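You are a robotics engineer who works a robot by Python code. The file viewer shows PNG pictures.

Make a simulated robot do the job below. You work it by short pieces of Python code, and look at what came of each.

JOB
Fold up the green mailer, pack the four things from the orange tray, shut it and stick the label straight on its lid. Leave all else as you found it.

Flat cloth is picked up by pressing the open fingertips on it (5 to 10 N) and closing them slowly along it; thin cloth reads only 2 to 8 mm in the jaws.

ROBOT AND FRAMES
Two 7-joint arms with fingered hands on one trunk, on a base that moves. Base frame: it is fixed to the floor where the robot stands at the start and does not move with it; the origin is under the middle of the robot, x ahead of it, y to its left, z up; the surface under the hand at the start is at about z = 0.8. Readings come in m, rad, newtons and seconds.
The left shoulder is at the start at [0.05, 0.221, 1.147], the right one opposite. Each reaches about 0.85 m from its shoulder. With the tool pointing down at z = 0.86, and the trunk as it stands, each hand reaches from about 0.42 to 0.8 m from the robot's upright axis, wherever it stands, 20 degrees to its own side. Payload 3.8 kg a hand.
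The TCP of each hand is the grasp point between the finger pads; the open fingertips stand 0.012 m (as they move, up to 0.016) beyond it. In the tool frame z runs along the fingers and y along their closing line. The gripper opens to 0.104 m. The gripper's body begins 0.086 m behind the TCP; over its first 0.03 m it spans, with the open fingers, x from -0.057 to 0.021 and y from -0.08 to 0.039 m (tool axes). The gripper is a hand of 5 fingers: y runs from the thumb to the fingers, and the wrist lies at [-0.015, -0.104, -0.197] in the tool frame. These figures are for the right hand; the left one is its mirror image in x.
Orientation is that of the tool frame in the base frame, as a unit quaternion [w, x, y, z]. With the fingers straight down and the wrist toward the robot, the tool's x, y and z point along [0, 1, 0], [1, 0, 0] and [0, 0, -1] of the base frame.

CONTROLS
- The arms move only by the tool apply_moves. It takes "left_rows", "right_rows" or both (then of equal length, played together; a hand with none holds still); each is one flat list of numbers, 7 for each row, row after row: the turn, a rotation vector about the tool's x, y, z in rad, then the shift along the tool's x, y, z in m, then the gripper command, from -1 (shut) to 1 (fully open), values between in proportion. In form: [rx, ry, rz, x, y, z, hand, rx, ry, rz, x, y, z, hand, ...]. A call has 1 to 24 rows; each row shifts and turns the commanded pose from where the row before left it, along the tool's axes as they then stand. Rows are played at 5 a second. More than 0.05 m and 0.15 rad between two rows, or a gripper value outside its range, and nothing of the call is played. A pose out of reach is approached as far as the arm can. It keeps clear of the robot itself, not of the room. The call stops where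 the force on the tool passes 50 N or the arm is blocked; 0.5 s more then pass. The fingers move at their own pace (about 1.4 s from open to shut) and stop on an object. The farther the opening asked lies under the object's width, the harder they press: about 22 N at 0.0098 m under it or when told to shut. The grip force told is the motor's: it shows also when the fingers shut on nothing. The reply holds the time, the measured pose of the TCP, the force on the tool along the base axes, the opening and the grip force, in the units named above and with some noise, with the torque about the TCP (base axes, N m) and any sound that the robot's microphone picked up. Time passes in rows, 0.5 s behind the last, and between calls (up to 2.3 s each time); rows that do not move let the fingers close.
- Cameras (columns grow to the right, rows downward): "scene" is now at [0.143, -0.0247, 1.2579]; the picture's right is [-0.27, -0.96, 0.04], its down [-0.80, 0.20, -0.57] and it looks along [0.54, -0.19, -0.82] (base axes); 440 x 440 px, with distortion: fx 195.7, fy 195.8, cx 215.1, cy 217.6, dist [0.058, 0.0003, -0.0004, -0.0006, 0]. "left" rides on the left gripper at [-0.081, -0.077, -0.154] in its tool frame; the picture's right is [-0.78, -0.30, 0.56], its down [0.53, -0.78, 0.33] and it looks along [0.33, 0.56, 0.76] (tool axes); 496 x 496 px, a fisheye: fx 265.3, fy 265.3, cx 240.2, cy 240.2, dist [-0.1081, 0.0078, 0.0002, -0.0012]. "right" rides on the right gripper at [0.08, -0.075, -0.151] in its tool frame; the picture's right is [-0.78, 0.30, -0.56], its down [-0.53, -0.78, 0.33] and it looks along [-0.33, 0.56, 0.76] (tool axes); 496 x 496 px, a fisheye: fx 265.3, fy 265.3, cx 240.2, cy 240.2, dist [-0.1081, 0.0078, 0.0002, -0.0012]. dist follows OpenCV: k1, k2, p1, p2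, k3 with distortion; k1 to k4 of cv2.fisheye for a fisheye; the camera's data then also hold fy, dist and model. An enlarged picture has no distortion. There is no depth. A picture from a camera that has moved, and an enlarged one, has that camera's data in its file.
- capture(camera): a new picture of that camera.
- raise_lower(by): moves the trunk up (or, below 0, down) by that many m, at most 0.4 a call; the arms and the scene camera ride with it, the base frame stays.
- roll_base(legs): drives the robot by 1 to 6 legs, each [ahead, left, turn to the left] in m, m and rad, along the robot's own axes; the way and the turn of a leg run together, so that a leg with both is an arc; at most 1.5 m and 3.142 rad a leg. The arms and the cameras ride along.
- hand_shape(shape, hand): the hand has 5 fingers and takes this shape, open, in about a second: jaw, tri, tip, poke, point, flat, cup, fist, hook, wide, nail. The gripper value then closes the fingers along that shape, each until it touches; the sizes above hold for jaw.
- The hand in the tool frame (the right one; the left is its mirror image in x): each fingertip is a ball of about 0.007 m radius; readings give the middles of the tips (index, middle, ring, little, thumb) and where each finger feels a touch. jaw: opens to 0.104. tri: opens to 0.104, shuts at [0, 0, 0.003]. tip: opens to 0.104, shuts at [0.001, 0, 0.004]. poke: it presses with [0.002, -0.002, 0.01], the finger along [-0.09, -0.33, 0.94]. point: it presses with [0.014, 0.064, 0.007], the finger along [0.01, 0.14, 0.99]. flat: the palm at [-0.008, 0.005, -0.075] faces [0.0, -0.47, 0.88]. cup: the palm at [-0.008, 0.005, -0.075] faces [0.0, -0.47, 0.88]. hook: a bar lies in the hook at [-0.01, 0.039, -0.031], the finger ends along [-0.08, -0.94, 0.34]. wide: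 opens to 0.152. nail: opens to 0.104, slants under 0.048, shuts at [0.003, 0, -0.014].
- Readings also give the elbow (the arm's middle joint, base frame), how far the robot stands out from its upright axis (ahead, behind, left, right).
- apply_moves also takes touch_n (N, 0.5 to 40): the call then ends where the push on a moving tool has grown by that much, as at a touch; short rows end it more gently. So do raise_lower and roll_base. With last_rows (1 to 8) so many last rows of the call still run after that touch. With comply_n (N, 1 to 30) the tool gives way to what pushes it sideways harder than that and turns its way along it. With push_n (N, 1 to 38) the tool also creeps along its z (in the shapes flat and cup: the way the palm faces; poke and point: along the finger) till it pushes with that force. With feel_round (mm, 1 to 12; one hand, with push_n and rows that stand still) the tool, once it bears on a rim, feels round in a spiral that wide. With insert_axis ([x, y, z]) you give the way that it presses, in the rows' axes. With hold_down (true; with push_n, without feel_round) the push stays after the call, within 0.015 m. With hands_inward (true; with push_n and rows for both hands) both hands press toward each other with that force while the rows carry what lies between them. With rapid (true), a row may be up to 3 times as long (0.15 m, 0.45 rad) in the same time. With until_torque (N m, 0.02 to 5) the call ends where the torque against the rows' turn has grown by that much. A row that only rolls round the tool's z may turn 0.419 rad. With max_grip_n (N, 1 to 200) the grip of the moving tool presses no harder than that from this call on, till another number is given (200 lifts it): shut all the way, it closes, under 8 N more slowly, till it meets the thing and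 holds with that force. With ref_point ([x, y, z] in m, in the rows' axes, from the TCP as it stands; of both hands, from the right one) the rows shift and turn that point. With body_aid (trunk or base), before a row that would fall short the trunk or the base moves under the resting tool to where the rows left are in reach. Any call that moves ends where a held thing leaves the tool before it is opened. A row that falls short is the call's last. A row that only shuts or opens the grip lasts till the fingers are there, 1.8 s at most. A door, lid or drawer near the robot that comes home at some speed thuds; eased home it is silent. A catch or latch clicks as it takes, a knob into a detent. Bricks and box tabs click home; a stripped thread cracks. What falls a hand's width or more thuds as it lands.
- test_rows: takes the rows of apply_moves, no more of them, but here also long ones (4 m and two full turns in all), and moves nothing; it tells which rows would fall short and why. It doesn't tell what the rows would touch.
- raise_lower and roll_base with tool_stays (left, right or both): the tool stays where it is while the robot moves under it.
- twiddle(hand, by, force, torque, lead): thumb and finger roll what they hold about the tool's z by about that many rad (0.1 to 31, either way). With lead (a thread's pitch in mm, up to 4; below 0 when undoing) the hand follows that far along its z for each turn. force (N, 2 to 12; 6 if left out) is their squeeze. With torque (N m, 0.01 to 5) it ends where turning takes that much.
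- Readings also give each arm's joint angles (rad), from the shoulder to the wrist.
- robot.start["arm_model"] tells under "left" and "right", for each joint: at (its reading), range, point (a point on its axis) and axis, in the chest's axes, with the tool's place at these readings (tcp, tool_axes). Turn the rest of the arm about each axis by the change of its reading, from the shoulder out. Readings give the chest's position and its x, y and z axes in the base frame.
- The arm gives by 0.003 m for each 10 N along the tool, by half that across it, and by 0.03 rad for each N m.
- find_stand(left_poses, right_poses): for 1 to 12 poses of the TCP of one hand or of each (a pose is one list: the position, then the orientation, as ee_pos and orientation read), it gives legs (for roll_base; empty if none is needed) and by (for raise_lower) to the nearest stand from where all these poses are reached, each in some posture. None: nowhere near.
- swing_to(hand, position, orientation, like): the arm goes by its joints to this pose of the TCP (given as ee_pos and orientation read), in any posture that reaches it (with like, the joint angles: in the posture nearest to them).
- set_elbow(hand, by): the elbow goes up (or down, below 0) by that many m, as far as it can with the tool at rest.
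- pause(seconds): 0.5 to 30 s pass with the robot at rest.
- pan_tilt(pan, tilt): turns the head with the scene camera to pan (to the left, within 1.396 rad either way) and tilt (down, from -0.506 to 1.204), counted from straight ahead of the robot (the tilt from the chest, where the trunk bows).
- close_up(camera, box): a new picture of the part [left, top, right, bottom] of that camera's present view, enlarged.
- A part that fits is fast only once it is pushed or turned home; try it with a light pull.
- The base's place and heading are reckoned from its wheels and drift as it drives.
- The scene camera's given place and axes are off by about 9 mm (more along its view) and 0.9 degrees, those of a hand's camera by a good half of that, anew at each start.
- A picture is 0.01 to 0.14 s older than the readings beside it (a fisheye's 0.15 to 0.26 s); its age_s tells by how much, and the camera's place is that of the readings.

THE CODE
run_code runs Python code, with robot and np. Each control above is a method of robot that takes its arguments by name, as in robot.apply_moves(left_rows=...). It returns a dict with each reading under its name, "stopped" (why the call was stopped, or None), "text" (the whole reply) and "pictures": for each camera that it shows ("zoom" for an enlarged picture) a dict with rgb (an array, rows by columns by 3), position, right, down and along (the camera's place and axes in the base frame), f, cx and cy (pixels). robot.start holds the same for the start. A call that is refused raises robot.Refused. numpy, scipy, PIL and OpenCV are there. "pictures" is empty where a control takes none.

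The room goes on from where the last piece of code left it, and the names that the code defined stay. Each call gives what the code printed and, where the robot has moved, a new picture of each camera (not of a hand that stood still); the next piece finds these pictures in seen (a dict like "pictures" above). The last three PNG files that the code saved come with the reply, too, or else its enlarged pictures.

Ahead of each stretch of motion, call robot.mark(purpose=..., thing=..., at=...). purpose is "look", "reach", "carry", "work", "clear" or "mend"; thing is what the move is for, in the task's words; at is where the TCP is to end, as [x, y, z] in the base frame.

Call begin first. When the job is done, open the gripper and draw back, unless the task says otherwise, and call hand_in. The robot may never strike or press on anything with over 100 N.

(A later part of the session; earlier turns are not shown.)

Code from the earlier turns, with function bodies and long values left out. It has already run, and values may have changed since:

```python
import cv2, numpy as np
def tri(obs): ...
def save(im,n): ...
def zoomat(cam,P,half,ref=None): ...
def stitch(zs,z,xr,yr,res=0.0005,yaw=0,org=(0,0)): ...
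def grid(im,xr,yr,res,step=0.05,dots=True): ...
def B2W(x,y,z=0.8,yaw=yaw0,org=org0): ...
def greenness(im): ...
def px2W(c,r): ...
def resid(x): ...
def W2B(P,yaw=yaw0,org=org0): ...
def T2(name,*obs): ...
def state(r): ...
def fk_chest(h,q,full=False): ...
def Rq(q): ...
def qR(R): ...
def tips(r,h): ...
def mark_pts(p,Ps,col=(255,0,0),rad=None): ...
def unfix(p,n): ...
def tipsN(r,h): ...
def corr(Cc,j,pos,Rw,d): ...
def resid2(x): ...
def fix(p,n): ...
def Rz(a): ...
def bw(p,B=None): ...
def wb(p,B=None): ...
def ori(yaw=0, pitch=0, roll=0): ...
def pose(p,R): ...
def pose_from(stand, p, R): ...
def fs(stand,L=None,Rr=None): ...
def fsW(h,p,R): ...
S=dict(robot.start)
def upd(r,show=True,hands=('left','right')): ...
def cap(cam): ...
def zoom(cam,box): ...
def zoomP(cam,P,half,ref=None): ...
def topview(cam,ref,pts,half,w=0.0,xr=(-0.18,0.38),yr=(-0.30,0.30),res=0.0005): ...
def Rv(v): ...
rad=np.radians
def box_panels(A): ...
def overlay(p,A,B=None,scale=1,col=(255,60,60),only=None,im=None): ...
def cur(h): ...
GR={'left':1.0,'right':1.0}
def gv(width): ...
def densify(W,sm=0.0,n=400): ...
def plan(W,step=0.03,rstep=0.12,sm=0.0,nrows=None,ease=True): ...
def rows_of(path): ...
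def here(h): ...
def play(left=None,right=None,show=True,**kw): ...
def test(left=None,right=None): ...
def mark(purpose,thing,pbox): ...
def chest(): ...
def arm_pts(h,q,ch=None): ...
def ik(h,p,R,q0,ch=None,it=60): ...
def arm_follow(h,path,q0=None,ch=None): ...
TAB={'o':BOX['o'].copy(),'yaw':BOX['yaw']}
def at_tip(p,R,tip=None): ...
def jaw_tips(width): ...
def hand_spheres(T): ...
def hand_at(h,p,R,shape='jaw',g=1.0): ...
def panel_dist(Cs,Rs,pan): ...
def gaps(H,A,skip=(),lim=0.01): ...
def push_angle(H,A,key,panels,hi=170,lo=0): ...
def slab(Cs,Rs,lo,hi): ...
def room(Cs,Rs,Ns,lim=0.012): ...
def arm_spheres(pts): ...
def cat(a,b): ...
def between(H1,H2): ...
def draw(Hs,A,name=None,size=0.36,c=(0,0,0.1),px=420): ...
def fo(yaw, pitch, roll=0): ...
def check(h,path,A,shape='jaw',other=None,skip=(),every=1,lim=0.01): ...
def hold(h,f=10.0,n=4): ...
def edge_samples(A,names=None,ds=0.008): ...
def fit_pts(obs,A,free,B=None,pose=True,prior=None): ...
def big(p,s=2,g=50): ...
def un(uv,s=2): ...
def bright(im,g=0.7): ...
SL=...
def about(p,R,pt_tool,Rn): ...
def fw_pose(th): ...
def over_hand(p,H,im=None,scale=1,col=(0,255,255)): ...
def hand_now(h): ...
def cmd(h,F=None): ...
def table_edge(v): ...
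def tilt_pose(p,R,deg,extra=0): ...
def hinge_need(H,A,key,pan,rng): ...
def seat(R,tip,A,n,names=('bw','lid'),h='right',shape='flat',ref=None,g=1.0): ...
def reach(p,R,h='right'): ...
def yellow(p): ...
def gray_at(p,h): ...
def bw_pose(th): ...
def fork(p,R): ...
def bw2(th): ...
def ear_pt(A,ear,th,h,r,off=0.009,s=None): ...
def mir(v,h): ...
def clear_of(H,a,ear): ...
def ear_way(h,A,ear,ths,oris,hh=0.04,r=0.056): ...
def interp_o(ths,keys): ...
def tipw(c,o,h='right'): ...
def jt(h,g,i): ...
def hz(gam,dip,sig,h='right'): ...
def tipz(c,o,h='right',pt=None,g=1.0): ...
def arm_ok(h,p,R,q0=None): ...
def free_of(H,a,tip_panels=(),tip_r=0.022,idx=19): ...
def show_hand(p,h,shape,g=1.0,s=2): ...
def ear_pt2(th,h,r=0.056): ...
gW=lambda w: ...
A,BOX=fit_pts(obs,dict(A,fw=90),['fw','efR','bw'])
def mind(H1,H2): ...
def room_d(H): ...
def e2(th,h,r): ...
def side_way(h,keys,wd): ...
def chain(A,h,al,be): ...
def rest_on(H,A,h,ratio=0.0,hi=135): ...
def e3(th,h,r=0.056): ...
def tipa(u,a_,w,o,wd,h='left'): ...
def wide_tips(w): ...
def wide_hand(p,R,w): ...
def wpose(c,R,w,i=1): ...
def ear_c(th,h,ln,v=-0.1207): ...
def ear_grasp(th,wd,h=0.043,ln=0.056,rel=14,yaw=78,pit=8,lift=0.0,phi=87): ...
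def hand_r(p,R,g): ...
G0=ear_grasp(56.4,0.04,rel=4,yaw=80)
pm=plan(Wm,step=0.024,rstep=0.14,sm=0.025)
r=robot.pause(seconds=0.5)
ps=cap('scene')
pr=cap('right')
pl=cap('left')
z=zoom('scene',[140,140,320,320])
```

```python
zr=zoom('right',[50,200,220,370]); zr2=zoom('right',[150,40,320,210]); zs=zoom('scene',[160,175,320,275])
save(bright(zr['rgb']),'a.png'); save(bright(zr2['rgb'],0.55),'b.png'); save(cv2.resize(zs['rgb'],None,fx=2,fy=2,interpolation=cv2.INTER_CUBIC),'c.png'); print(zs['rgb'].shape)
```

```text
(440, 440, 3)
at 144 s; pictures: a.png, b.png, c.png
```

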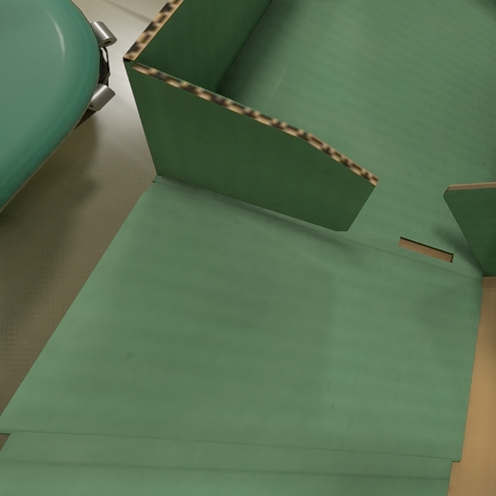

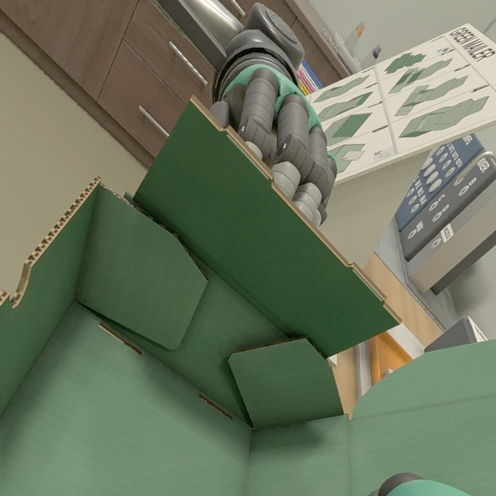

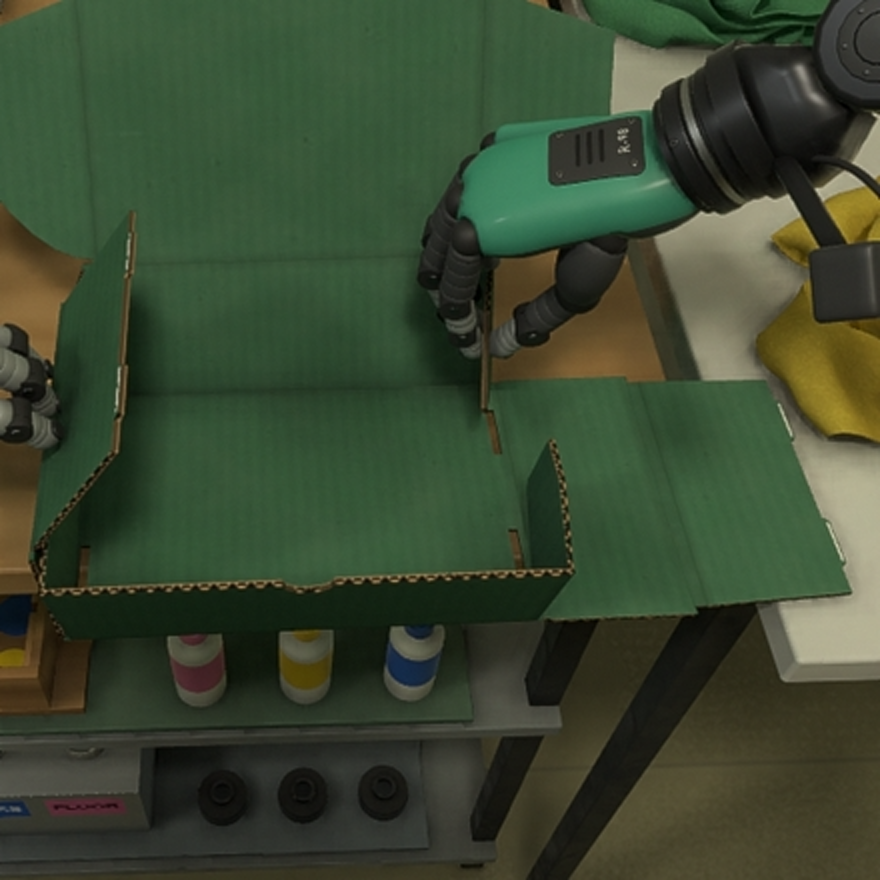

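```python
obs=[(zr,(452,258.5),'base',SL['R1a']),(zr,(400,241.5),'base',SL['R1b']),(zr,(461,461),'oR',(0.076,-0.1925)),(zr,(124,60),'fw',(-0.1495,-0.1135),0.001),(zr,(377,182),'efR',(-0.1322,-0.183),0.001),(zr,(445,188),'ebR',(0.0835,-0.183),0.001),
 (zr2,(232,417),'base',SL['L1a']),(zr2,(199,396),'base',SL['L1b']),(zr2,(141,352),'base',SL['L2a']),(zr2,(100,324),'base',SL['L2b']),(zr2,(97,179),'fw',(-0.1495,0.1135),0.001),(zr2,(208,280),'efL',(-0.1322,0.183)),
 (zr2,(192,97),'iL',(-0.069,0.2718),0.001),(zr2,(402,321),'iL',(0.069,0.2718),0.001),(zr2,(306,338),'ebL',(0.1322,0.183)),(zr2,(345,415),'bw',(0.1485,0.1135)),
 (zs,un((491,413)),'base',SL['R1a']),(zs,un((498,454)),'base',SL['R1b']),(zs,un((514,530)),'base',SL['R2a']),(zs,un((84,546)),'base',SL['L2a']),(zs,un((850,592)),'iR',(-0.069,-0.2718)),(zs,un((696,612)),'oR',(-0.076,-0.1925)),
 (zs,un((572,573)),'fw',(-0.1495,-0.1135),0.001),(zs,un((42,592)),'fw',(-0.1495,0.1135),0.001),(zs,un((118,450)),'iL',(-0.069,0.2718),0.001),(zs,un((133,212)),'iL',(0.069,0.2718),0.001),(zs,un((32,565)),'oL',(-0.076,0.1925),0.002),(zs,un((63,303)),'oL',(0.076,0.1925),0.002)]
A,BOX=fit_pts(obs,dict(A,fw=75,sL=35,iL=0,ebR=103),['fw','bw','efR','ebR','efL','ebL','oL','sL'])
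print(wb(BOX['o'],TAB),np.degrees(BOX['yaw']-TAB['yaw']),[round(table_edge(v),3) for v in (-0.2,0,0.12)])
print(wb(tips(S,'right')).round(4),wb(tips(S,'left')).round(4))
```

```text
fit [  2.  -20.6  -0.1] {'fw': 80.0, 'bw': 55.3, 'efR': 88.3, 'ebR': 106.1, 'efL': 83.1, 'ebL': 91.1, 'oL': 89.9, 'sL': 32.5} res mm [3.6 3.5 3.8 2.3 2.9 1.6 2.8 1.6 2.7 2.1 1.  2.6 2.1 1.9 1.4 2.  3.3 2.  2.4 1.9 2.5 1.8 3.6 3.6 1.9 2.  4.1 2. ]
[-0.0764 -0.0274  0.    ] 2.447627800988477 [np.float64(-0.043), np.float64(-0.041), np.float64(-0.04)]
[[ 0.0462 -0.0915  0.0649]
 [ 0.062  -0.0953  0.0645]
 [ 0.0789 -0.0931  0.0699]
 [ 0.0914 -0.1044  0.0829]
 [ 0.0478 -0.106   0.0638]] [[-0.0312  0.1118  0.1032]
 [-0.0141  0.1144  0.104 ]
 [ 0.0016  0.1198  0.1069]
 [ 0.015   0.1314  0.1136]
 [-0.0324  0.1667  0.0387]]
at 144 s; pictures: none, as the robot has not moved
```

```python
aR,BR=fit_pts([o for o in obs if o[0] is zr or o[0] is zr2],A,['fw','bw','efR','ebR','efL','ebL'])
aS,BS=fit_pts([o for o in obs if o[0] is zs],A,['fw','oL','sL'])
hp=wb(bw([0.0755,-0.11,-0.001],BR)); print('hinge by right camera',hp.round(4))
p0,R0_,g0=here('right'); W=[]
for f in np.linspace(0,1,7):
    Q=Rv([0,-rad(32.5*f),0]); W.append((hp+Q@(p0-hp)+np.array([0,0,-0.0015*min(1,3*f)]),Q@R0_,-1.0))
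H=hand_at('right',W[-1][0],W[-1][1],'jaw',gv(0.003)); HL=hand_at('left',*cur('left'),'jaw',GR['left'])
print(gaps(H,dict(A,bw=88),skip=('ebR',),lim=0.015),room(*H),between(H,HL),gaps(HL,dict(A,bw=88),lim=0.03))
pa=plan(W,step=0.008,rstep=0.08); test(right=pa)
mark('mend','back wall of the green mailer',W[-1][0])
r=play(right=pa+[pa[-1]]*2,max_grip_n=18)
ps=cap('scene'); pr=cap('right'); pl=cap('left')
a=dict(A,bw=88,lid=-2)
save(bright(overlay(pr,a,scale=2)),'a.png'); save(bright(overlay(pl,a,scale=2)),'b.png'); z=zoom('scene',[150,150,290,290]); save(overlay(z,a),'c.png')
```

```text
fit [2.2 2.9 0.2] {'fw': 78.7, 'bw': 55.8, 'efR': 85.9, 'ebR': 104.2, 'efL': 87.1, 'ebL': 92.3} res mm [0.7 0.2 1.5 1.1 1.6 3.  0.9 0.6 0.9 0.6 0.6 1.5 0.4 1.2 0.7 0.7]
fit [-2.1 -1.5  0.3] {'fw': 78.9, 'oL': 89.3, 'sL': 33.4} res mm [1.6 0.3 0.4 1.1 1.1 0.5 0.9 0.5 1.2 0.3 1.6 0. ]
hinge by right camera [ 0.0781 -0.1069 -0.001 ]
['efR:thumb 1.2'] [] middle-middle 160 ['efL:index 24.1', 'oL:middle 18.9', 'sL:middle 12.4', 'iL:index -0.3']
TEST 9 rows: every row is in reach
right fingertips at the last pose, as now bent (base frame): [[0.375, -0.241, 0.836], [0.387, -0.249, 0.844], [0.397, -0.25, 0.858], [0.398, -0.263, 0.875], [0.372, -0.255, 0.836]]
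t 146.3 stopped: None
  left box [-0.0295  0.1425  0.0737] F [-0.8271  0.8808  0.5   ] w 0.0711 gf 0.1 q [0.096, 0.614, -0.042, 1.78, 2.115, -1.239, -1.457]
  right box [ 0.0162 -0.0957  0.0421] F [-0.9791 -0.2268  3.7   ] w 0.0007 gf 17.5 q [0.644, 1.094, -0.911, 2.11, 1.211, -0.459, -0.951]
  | left_mean force: [0.26, 0.61, 0.85]
  | left_touch: [[-0.0102, 0.0455, 0.0108], -, -, -, -]
  | right_mean force: [-0.93, 0.14, 2.59]
  | right_touch: [[0.0037, -0.0007, 0.002], [-0.0092, -0.0022, 0.0029], -, [-0.0398, -0.0001, -0.008], [0.0007, -0.0047, 0.0031]]
  | right joints allow a turn about the tool's z of: [1.396, -4.014]
  err right [-1.6453  0.7584  1.6561] mm 0.6 deg
at 146 s; pictures: scene, right, a.png, b.png, c.png
```

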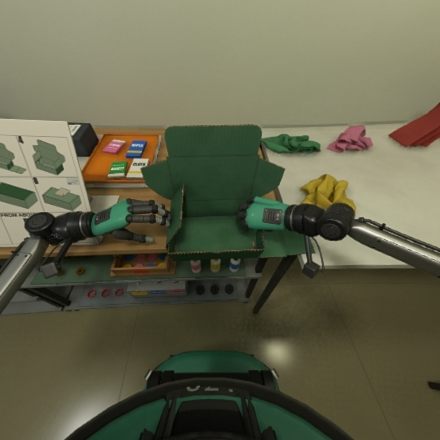

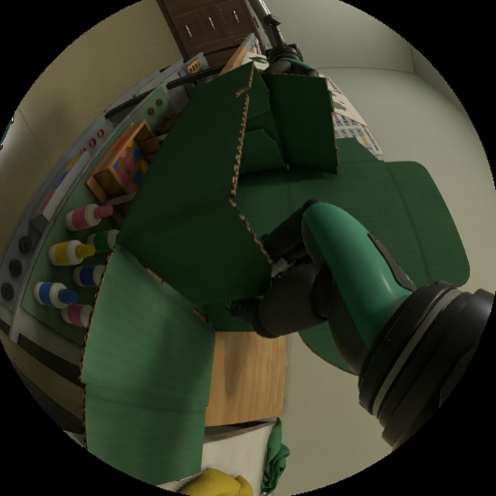

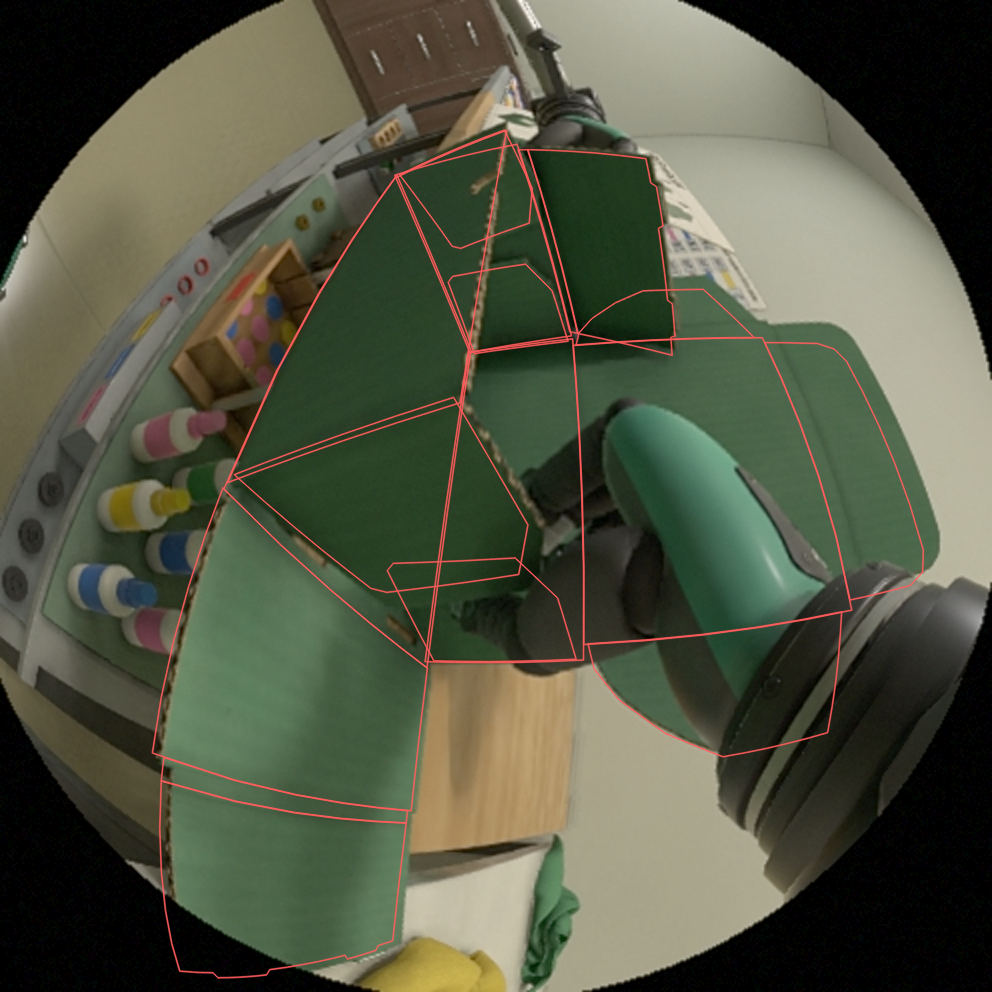

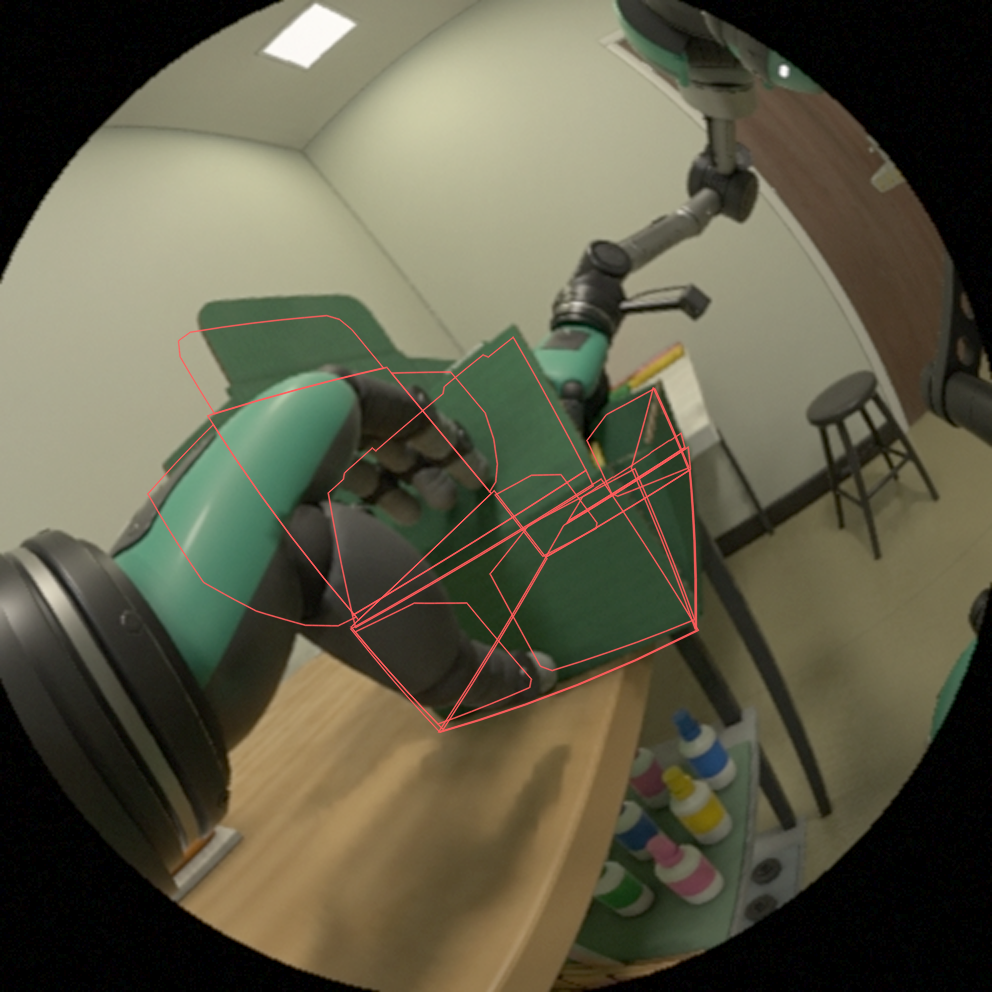

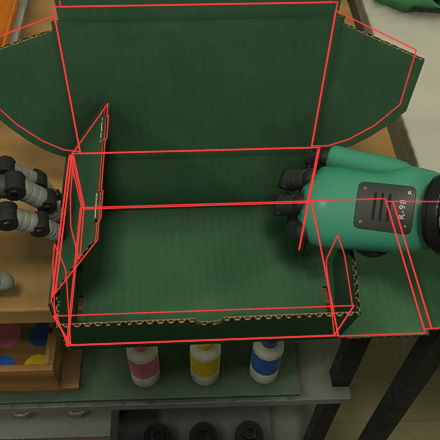

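```python
zl=zoom('left',[230,150,370,330]); zl2=zoom('left',[80,130,260,380]); zr=zoom('right',[230,50,390,210])
save(bright(zl['rgb'],0.55),'a.png'); save(bright(zr['rgb'],0.5),'b.png'); zs=zoom('scene',[135,115,295,275]); save(bright(big(zs),0.8),'c.png')
```

```text
at 146 s; pictures: a.png, b.png, c.png
```

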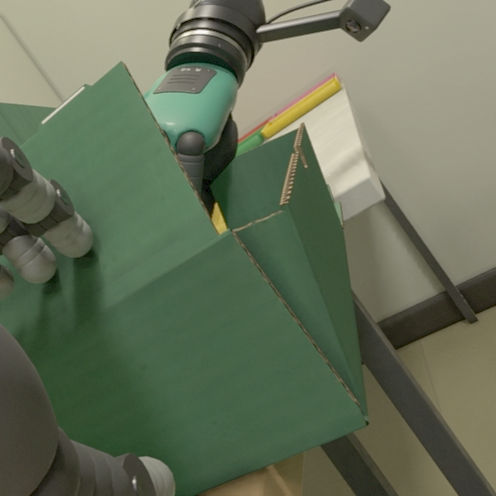

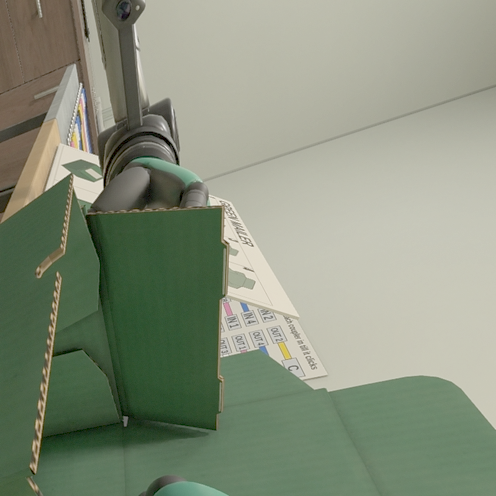

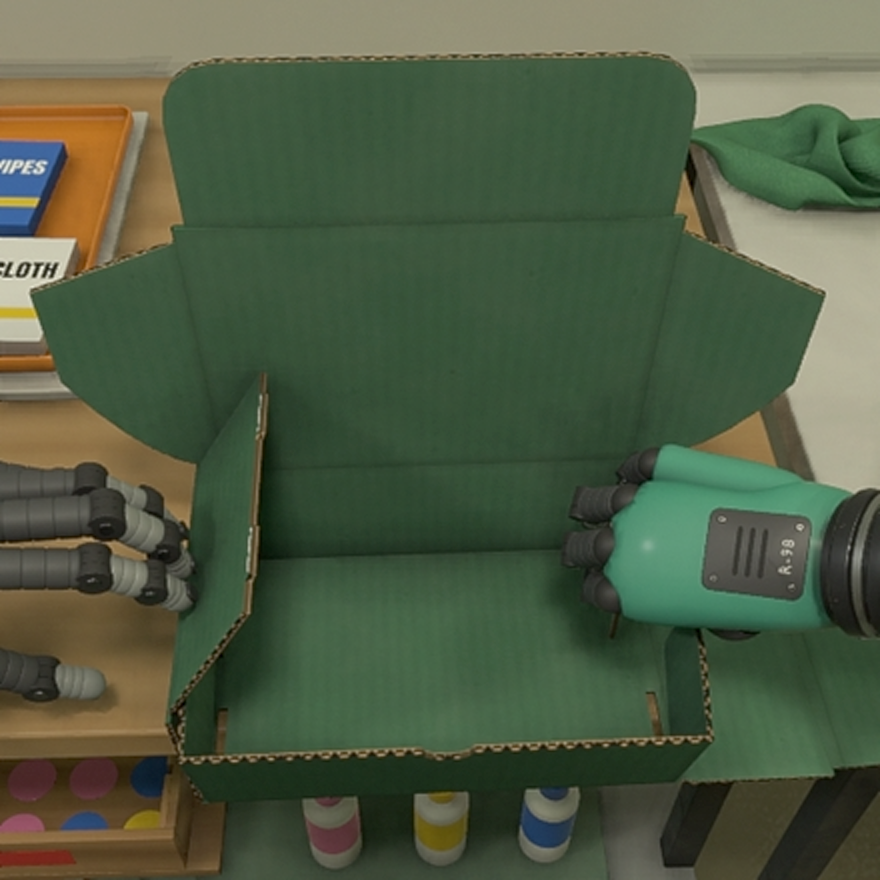

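```python
oS=[(zs,un((651,693)),'base',SL['R2a']),(zs,un((222,708)),'base',SL['L2a']),(zs,un((833,774)),'oR',(-0.076,-0.1925)),(zs,un((710,739)),'fw',(-0.1495,-0.1135),0.001),(zs,un((181,761)),'fw',(-0.1495,0.1135),0.001),
    (zs,un((247,614)),'iL',(-0.069,0.2718),0.001),(zs,un((264,374)),'iL',(0.069,0.2718),0.001),(zs,un((168,729)),'oL',(-0.076,0.1925),0.002),(zs,un((172,226)),'lid',(0.2965,0.1058)),(zs,un((685,216)),'lid',(0.2965,-0.1058)),
    (zs,un((33,293)),'wL',(0.2652,0.1715)),(zs,un((824,294)),'wR',(0.2652,-0.1715)),(zs,un((203,801)),'oL',(-0.076,0.1175),0.002),(zs,un((400,463)),'bw',(0.152,0.0125))]
aS,BS=fit_pts(oS[:-1],dict(A,bw=89,lid=0),['fw','oL','sL','bw','lid','wR'])
oL=[(zl,(367,422),'oL',(-0.076,0.1165),0.002),(zl,(229,232),'oL',(-0.076,0.1925),0.002),(zl,(122,62),'iL',(-0.069,0.2718),0.001),(zl,(283,208),'fw',(-0.1495,0.1135),0.001),(zl,(303,123),'fw',(-0.1495,-0.1135),0.001),(zl,(343,224),'iR',(-0.069,-0.2718)),
    (pl,un((226,390)),'lid',(0.2965,0.1058)),(pl,un((163,466)),'wL',(0.2652,0.1715))]
aL,BL=fit_pts(oL[:5]+oL[6:],aS,['fw','oL','sL','lid'])
```

```text
fit [-2.5 -2.5  0.4] {'fw': 77.1, 'oL': 88.1, 'sL': 33.4, 'bw': 91.0, 'lid': -0.5, 'wR': 12.4} res mm [0.6 1.1 0.4 0.9 0.4 0.1 0.5 2.2 0.4 0.3 0.6 0.1 1.3]
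fit [-3.6 -5.   0.2] {'fw': 76.9, 'oL': 90.8, 'sL': 27.4, 'lid': 0.2} res mm [3.  1.9 0.2 2.6 2.1 1.3 2.1]
at 146 s; pictures: none, as the robot has not moved
```

```python
BOX={'o':bw([-0.003,-0.0037,0]),'yaw':BOX['yaw']+rad(0.3)}
A.update(fw=77,bw=90.5,lid=-0.3,wR=13,oL=89.5,sL=32,iL=0,efL=87,ebL=90)
HR=hand_at('right',*cur('right'),'jaw',gv(0.003))
def roofpt(be,d=0.058,off=0.008):
    b=rad(be); return (d*np.sin(b)-off*np.cos(b)+0.0005,0.075+d*np.cos(b)+off*np.sin(b))
def lp(u,aw,yaw,pit,rho,wd,h='left',i=0):
    sg=1 if h=='left' else -1
    R=ori(sg*yaw,pit)@Rv([0,sg*rad(rho),0]); c=np.array([u,sg*(0.1165-aw[0]),aw[1]]); return (c-R@mir(jaw_tips(wd)[i],h),R,gv(wd))
for rho in (30,-30): w=lp(-0.02,roofpt(50),-20,35,rho,0.09); print(rho,(w[0]+w[1]@np.array([0.015,-0.104,-0.197])).round(3))
```

```text
30 [-0.267  0.08   0.18 ]
-30 [-0.187  0.263  0.162]
at 146 s; pictures: none, as the robot has not moved
```

```python
def rep(w,a,h='left',other=None,roof=True):
    n='L' if h=='left' else 'R'; H=hand_at(h,w[0],w[1],'jaw',w[2]); T=w[0]+np.array([mir(t,h) for t in jaw_tips((w[2]+1)*0.052)])@w[1].T
    s=push_angle(H,dict(a),'s'+n,['s'+n,'i'+n],hi=110,lo=20) if roof else (0,0,0)
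    f=push_angle(H,dict(a),'fw',['fw'],hi=96,lo=70)
    print(w[0].round(3),'thumb',T[4].round(3),'roof',s[0],s[2],'fw',f[0],f[2],gaps(H,a,skip=('s'+n,'i'+n,'fw') if roof else (),lim=0.008),room(*H,lim=0.025),between(H,other) if other else '',round(reach(w[0],w[1],h),3))
U=-0.018
Y0=here('left')
Ya=lp(-0.026,roofpt(33,0.045,0.02),-62,41,-25,0.085)
Y1=lp(U,roofpt(33,0.058,0.012),-22,40,-42,0.10)
Y2=lp(U,roofpt(50),-19,38,-38,0.10)
Y3=lp(U,roofpt(52),-20,37,-37,0.071)
Y4=lp(U,roofpt(72),-27,32,-26,0.071)
Y5=lp(U,roofpt(74),-48,29,-18,0.092)
Y6=lp(U,roofpt(80),-84,28,2,0.085)
for w in (Y0,Ya,Y1,Y2,Y3,Y4,Y5,Y6): rep(w,A,other=HR)
test(left=plan([Y0,Ya,Y1,Y2,Y3,Y4,Y5,Y6],step=0.02))
```

```text
[-0.026  0.146  0.074] thumb [-0.029  0.171  0.039] roof 27.0 index fw 70 None [] [] middle-middle 159 0.436
[-0.038  0.145  0.091] thumb [-0.056  0.177  0.057] roof 26.0 index fw 70 None [] [] middle-middle 154 0.415
[-0.055  0.116  0.092] thumb [-0.096  0.131  0.054] roof 35.0 index fw 70 None [] [] index-middle 143 0.326
[-0.058  0.097  0.082] thumb [-0.1    0.111  0.045] roof 58.0 middle fw 71.0 thumb ['efL:thumb 6.9'] [] index-middle 123 0.304
[-0.047  0.093  0.091] thumb [-0.079  0.103  0.063] roof 60.0 middle fw 94.0 thumb ['efL:thumb -7.8', 'oL:thumb 4.7'] [] index-middle 121 0.304
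[-0.047  0.086  0.078] thumb [-0.08   0.101  0.053] roof 83.0 ring fw 95.0 thumb ['efL:thumb -7.2', 'oL:thumb 6.7'] [] index-middle 107 0.292
[-0.044  0.102  0.074] thumb [-0.076  0.136  0.046] roof 83.0 middle fw 70 None [] [] index-middle 105 0.329
[-0.017  0.106  0.073] thumb [-0.021  0.149  0.047] roof 85.0 middle fw 70 None [] [] middle-middle 102 0.395
TEST 20 rows: every row is in reach
left fingertips at the last pose, as now bent (base frame): [[0.388, -0.083, 0.888], [0.405, -0.086, 0.888], [0.422, -0.089, 0.893], [0.437, -0.085, 0.903], [0.41, -0.01, 0.849]]
at 146 s; pictures: scene
```

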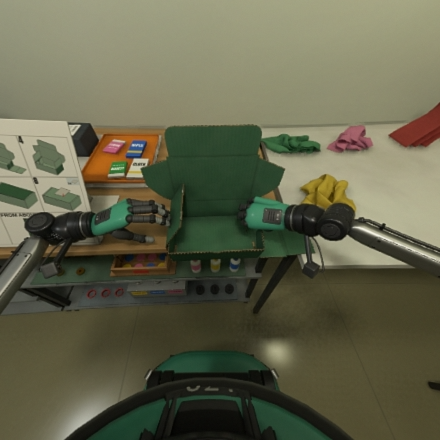

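```python
Ya=lp(-0.026,roofpt(30,0.046,0.016),-62,40,-16,0.085)
Y1=lp(U,roofpt(31,0.058,0.011),-22,39,-32,0.10)
Y2=lp(U,roofpt(49),-13,37,-30,0.10)
Y3=lp(U,roofpt(51),-15,36,-29,0.075)
Y4=lp(U,roofpt(71),-23,32,-19,0.075)
Y5=lp(U,roofpt(75),-46,27,-12,0.092)
Y6=lp(U,roofpt(84),-84,26,2,0.085)
for w in (Ya,Y1,Y2,Y3,Y4,Y5,Y6): rep(w,A,other=HR)
pY=plan([Y0,Ya,Y1,Y2],step=0.016,rstep=0.13,sm=0.012)
print()
for w in pY: rep(w,A)
test(left=pY+plan([Y2,Y3,Y4,Y5,Y6],step=0.02)[1:])
```

```text
[-0.038  0.144  0.092] thumb [-0.056  0.177  0.058] roof 28.0 index fw 70 None [] [] index-middle 154 0.382
[-0.056  0.118  0.094] thumb [-0.097  0.134  0.056] roof 33.0 index fw 70 None [] [] index-middle 145 0.291
[-0.061  0.094  0.084] thumb [-0.105  0.103  0.048] roof 53.0 index fw 70 None [] [] index-middle 125 0.265
[-0.051  0.092  0.092] thumb [-0.086  0.1    0.063] roof 56.0 index fw 89.0 thumb ['efL:thumb 0.5'] [] index-middle 123 0.266
[-0.051  0.085  0.079] thumb [-0.085  0.099  0.053] roof 79.0 middle fw 88.0 thumb ['efL:thumb 1.2'] [] index-middle 107 0.264
[-0.047  0.101  0.075] thumb [-0.08   0.135  0.049] roof 83.0 middle fw 70 None [] [] index-middle 105 0.301
[-0.017  0.105  0.07 ] thumb [-0.022  0.15   0.046] roof 89.0 middle fw 70 None [] [] middle-middle 100 0.394

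[-0.026  0.146  0.074] thumb [-0.029  0.171  0.039] roof 27.0 index fw 70 None [] []  0.436
[-0.028  0.146  0.077] thumb [-0.034  0.173  0.042] roof 28.0 index fw 70 None [] []  0.425
[-0.033  0.145  0.084] thumb [-0.044  0.175  0.049] roof 28.0 index fw 70 None [] []  0.405
[-0.038  0.144  0.091] thumb [-0.055  0.177  0.057] roof 28.0 index fw 70 None [] []  0.385
[-0.042  0.139  0.092] thumb [-0.065  0.17   0.057] roof 31.0 index fw 70 None [] []  0.364
[-0.046  0.134  0.093] thumb [-0.074  0.161  0.057] roof 32.0 index fw 70 None [] []  0.344
[-0.049  0.128  0.093] thumb [-0.083  0.152  0.056] roof 33.0 index fw 70 None [] []  0.324
[-0.053  0.123  0.094] thumb [-0.091  0.142  0.056] roof 34.0 index fw 70 None [] []  0.305
[-0.057  0.115  0.093] thumb [-0.099  0.129  0.055] roof 37.0 index fw 70 None [] []  0.286
[-0.059  0.101  0.087] thumb [-0.103  0.112  0.05 ] roof 48.0 index fw 70 None [] []  0.271
[-0.061  0.094  0.084] thumb [-0.105  0.103  0.048] roof 53.0 index fw 70 None [] []  0.265
TEST 22 rows: every row is in reach
left fingertips at the last pose, as now bent (base frame): [[0.388, -0.084, 0.884], [0.405, -0.087, 0.884], [0.422, -0.09, 0.889], [0.436, -0.087, 0.9], [0.411, -0.01, 0.848]]
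at 146 s; pictures: scene
```

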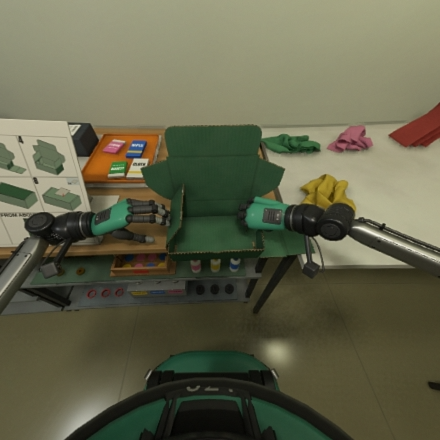

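```python
Y1=lp(U,roofpt(31,0.058,0.011),-22,39,-35,0.10)
Y2=lp(U,roofpt(47),-13,37,-34,0.10)
Y3=lp(U,roofpt(49),-15,36,-33,0.075)
for w in (Y2,Y3): rep(w,A,other=HR)
pY=plan([here('left'),Ya,Y1,Y2],step=0.016,rstep=0.13,sm=0.012); pZ=plan([Y2,Y3],nrows=3,ease=False)
mark('mend','left side wall and front wall of the green mailer',Y3[0])
r=play(left=pY+pZ[1:]+[Y3]*2)
print(wb(tips(S,'left')).round(4))
ps=cap('scene'); pr=cap('right'); pl=cap('left')
a=dict(A,fw=89,sL=54)
save(bright(overlay(pr,a,scale=2)),'a.png'); save(bright(overlay(pl,a,scale=2)),'b.png'); z=zoom('scene',[140,150,280,290]); save(overlay(z,a),'c.png')
```

```text
[-0.06   0.096  0.085] thumb [-0.105  0.105  0.049] roof 52.0 middle fw 70 None [] [] index-middle 126 0.274
[-0.051  0.093  0.093] thumb [-0.086  0.101  0.064] roof 55.0 middle fw 89.0 thumb ['efL:thumb -1.3'] [] index-middle 124 0.276
t 150.2 stopped: stopped in row 15 (left hand): the held thing left the tool; the commanded pose is now the measured one
  left box [-0.0517  0.0938  0.0954] F [-0.0001  0.3162  1.7   ] w 0.0769 gf 0.1 q [-0.367, 0.515, -0.065, 2.426, 0.934, -0.492, -0.035]
  right box [ 0.0184 -0.0927  0.0418] F [ 1.3603 -1.5491  4.6   ] w 0.0 gf 17.3 q [0.646, 1.094, -0.911, 2.11, 1.21, -0.461, -0.948]
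  | left_mean force: [-0.5, 1.12, 1.35]
  | left_touch: [[-0.0071, 0.0435, 0.0093], -, -, -, [-0.0053, -0.0561, 0.0029]]
  | right_mean force: [-0.51, -1.19, 3.72]
  | right_touch: [[0.0074, -0.0013, 0.0018], [-0.012, -0.0037, 0.0024], -, [-0.0403, -0.0017, -0.0088], [-0.0005, -0.0059, 0.0036]]
  | left joints allow a turn about the tool's z of: [0.175, -0.349]
  | stopped in row 15 (left hand): the held thing left the tool; the commanded pose is now the measured one
  err left [-0.9732  0.5334  2.8864] mm 0.2 deg
[[-0.0176  0.0777  0.1216]
 [-0.0085  0.09    0.1146]
 [-0.0028  0.1053  0.1084]
 [ 0.0004  0.1234  0.1116]
 [-0.0888  0.1004  0.066 ]]
at 151 s; pictures: scene, left, a.png, b.png, c.png
```

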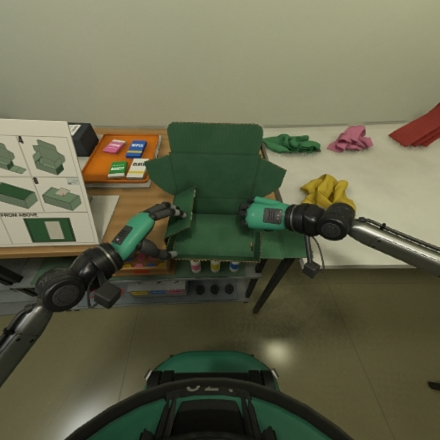

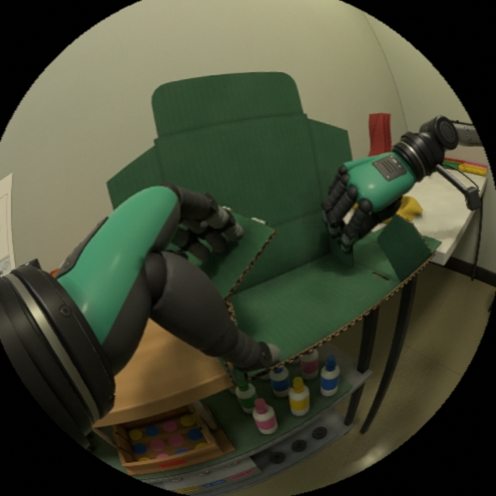

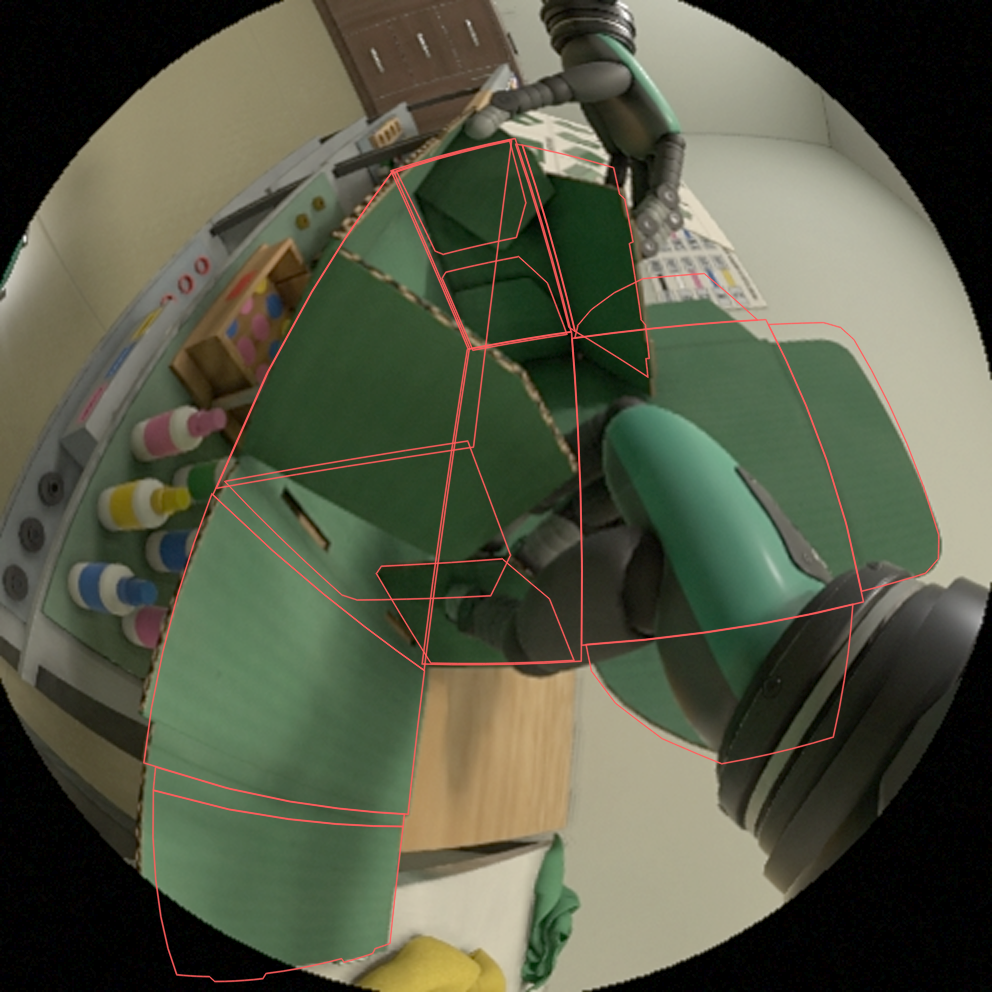

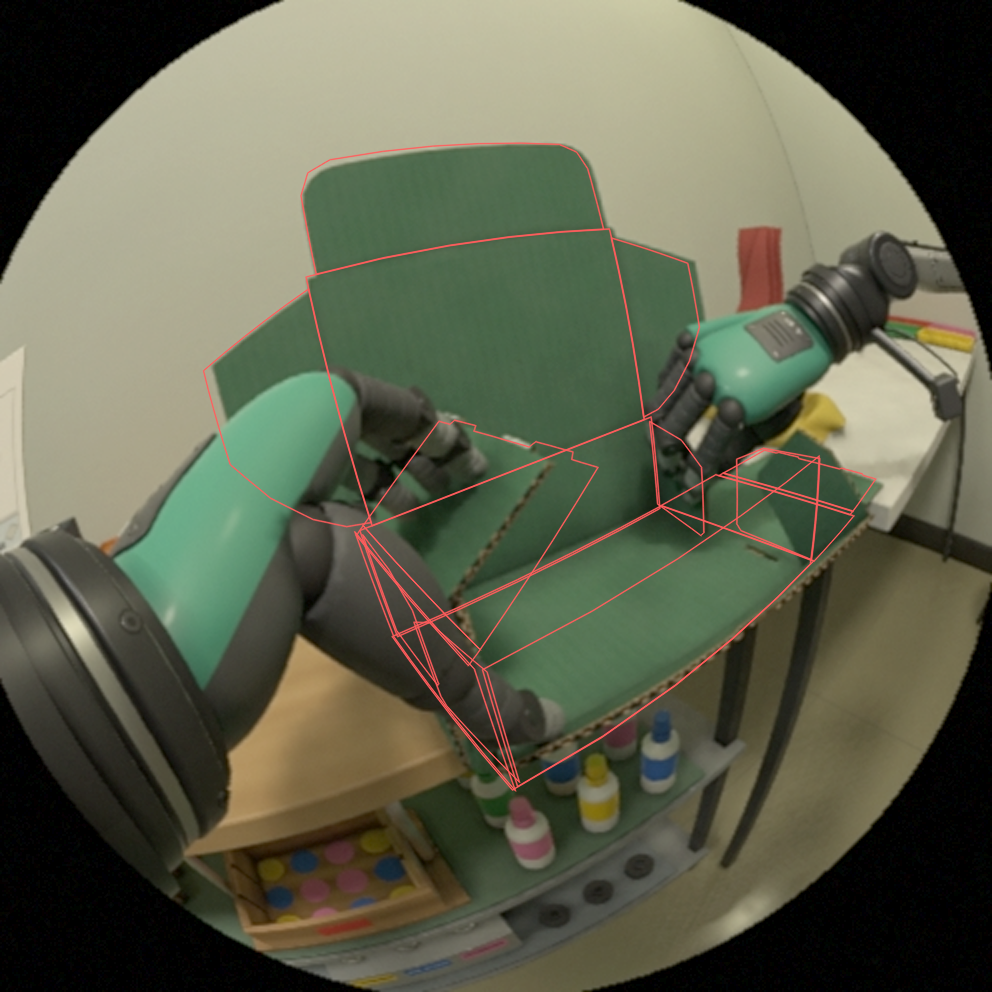

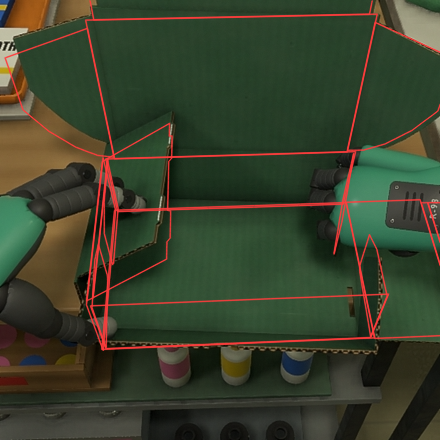

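```python
r=robot.pause(seconds=0.5); upd(r)
print(wb(tips(S,'left')).round(4),S['left_fingertips'])
ps=cap('scene'); pr=cap('right'); pl=cap('left')
zs=zoom('scene',[135,140,295,300]); zr=zoom('right',[150,30,350,230]); zl=zoom('left',[180,200,360,410])
save(bright(big(zs),0.8),'a.png'); save(bright(big(zr),0.55),'b.png'); save(bright(big(zl),0.6),'c.png')
```

```text
t 151.6 stopped: None
  left box [-0.0502  0.0933  0.0935] F [0.7903 0.7908 1.4   ] w 0.0743 gf 0.1 q [-0.367, 0.517, -0.07, 2.423, 0.935, -0.483, -0.04]
  right box [ 0.0198 -0.0928  0.0415] F [-0.5688 -1.1386  3.4   ] w 0.0 gf 18.3 q [0.646, 1.096, -0.909, 2.11, 1.211, -0.463, -0.946]
  | left_mean force: [0.55, 0.74, 1.4]
  | left_touch: [[-0.0065, 0.0412, 0.0087], [0.007, 0.0456, 0.0123], -, -, -]
  | right_mean force: [0.05, -0.7, 3.0]
  | right_touch: [[0.0068, -0.0003, 0.001], [-0.012, -0.0027, 0.0019], -, -, [-0.0002, -0.0062, 0.0039]]
[[-0.0162  0.0771  0.1198]
 [-0.0091  0.0893  0.112 ]
 [-0.      0.104   0.1068]
 [ 0.0032  0.1232  0.11  ]
 [-0.0856  0.1009  0.0644]] [[-0.0055, 0.0454, 0.0042], [0.0105, 0.0439, 0.0038], [0.0282, 0.0449, 0.0007], [0.0424, 0.0453, -0.013], [-0.0001, -0.0463, 0.0029]]
at 152 s; pictures: scene, a.png, b.png, c.png
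```

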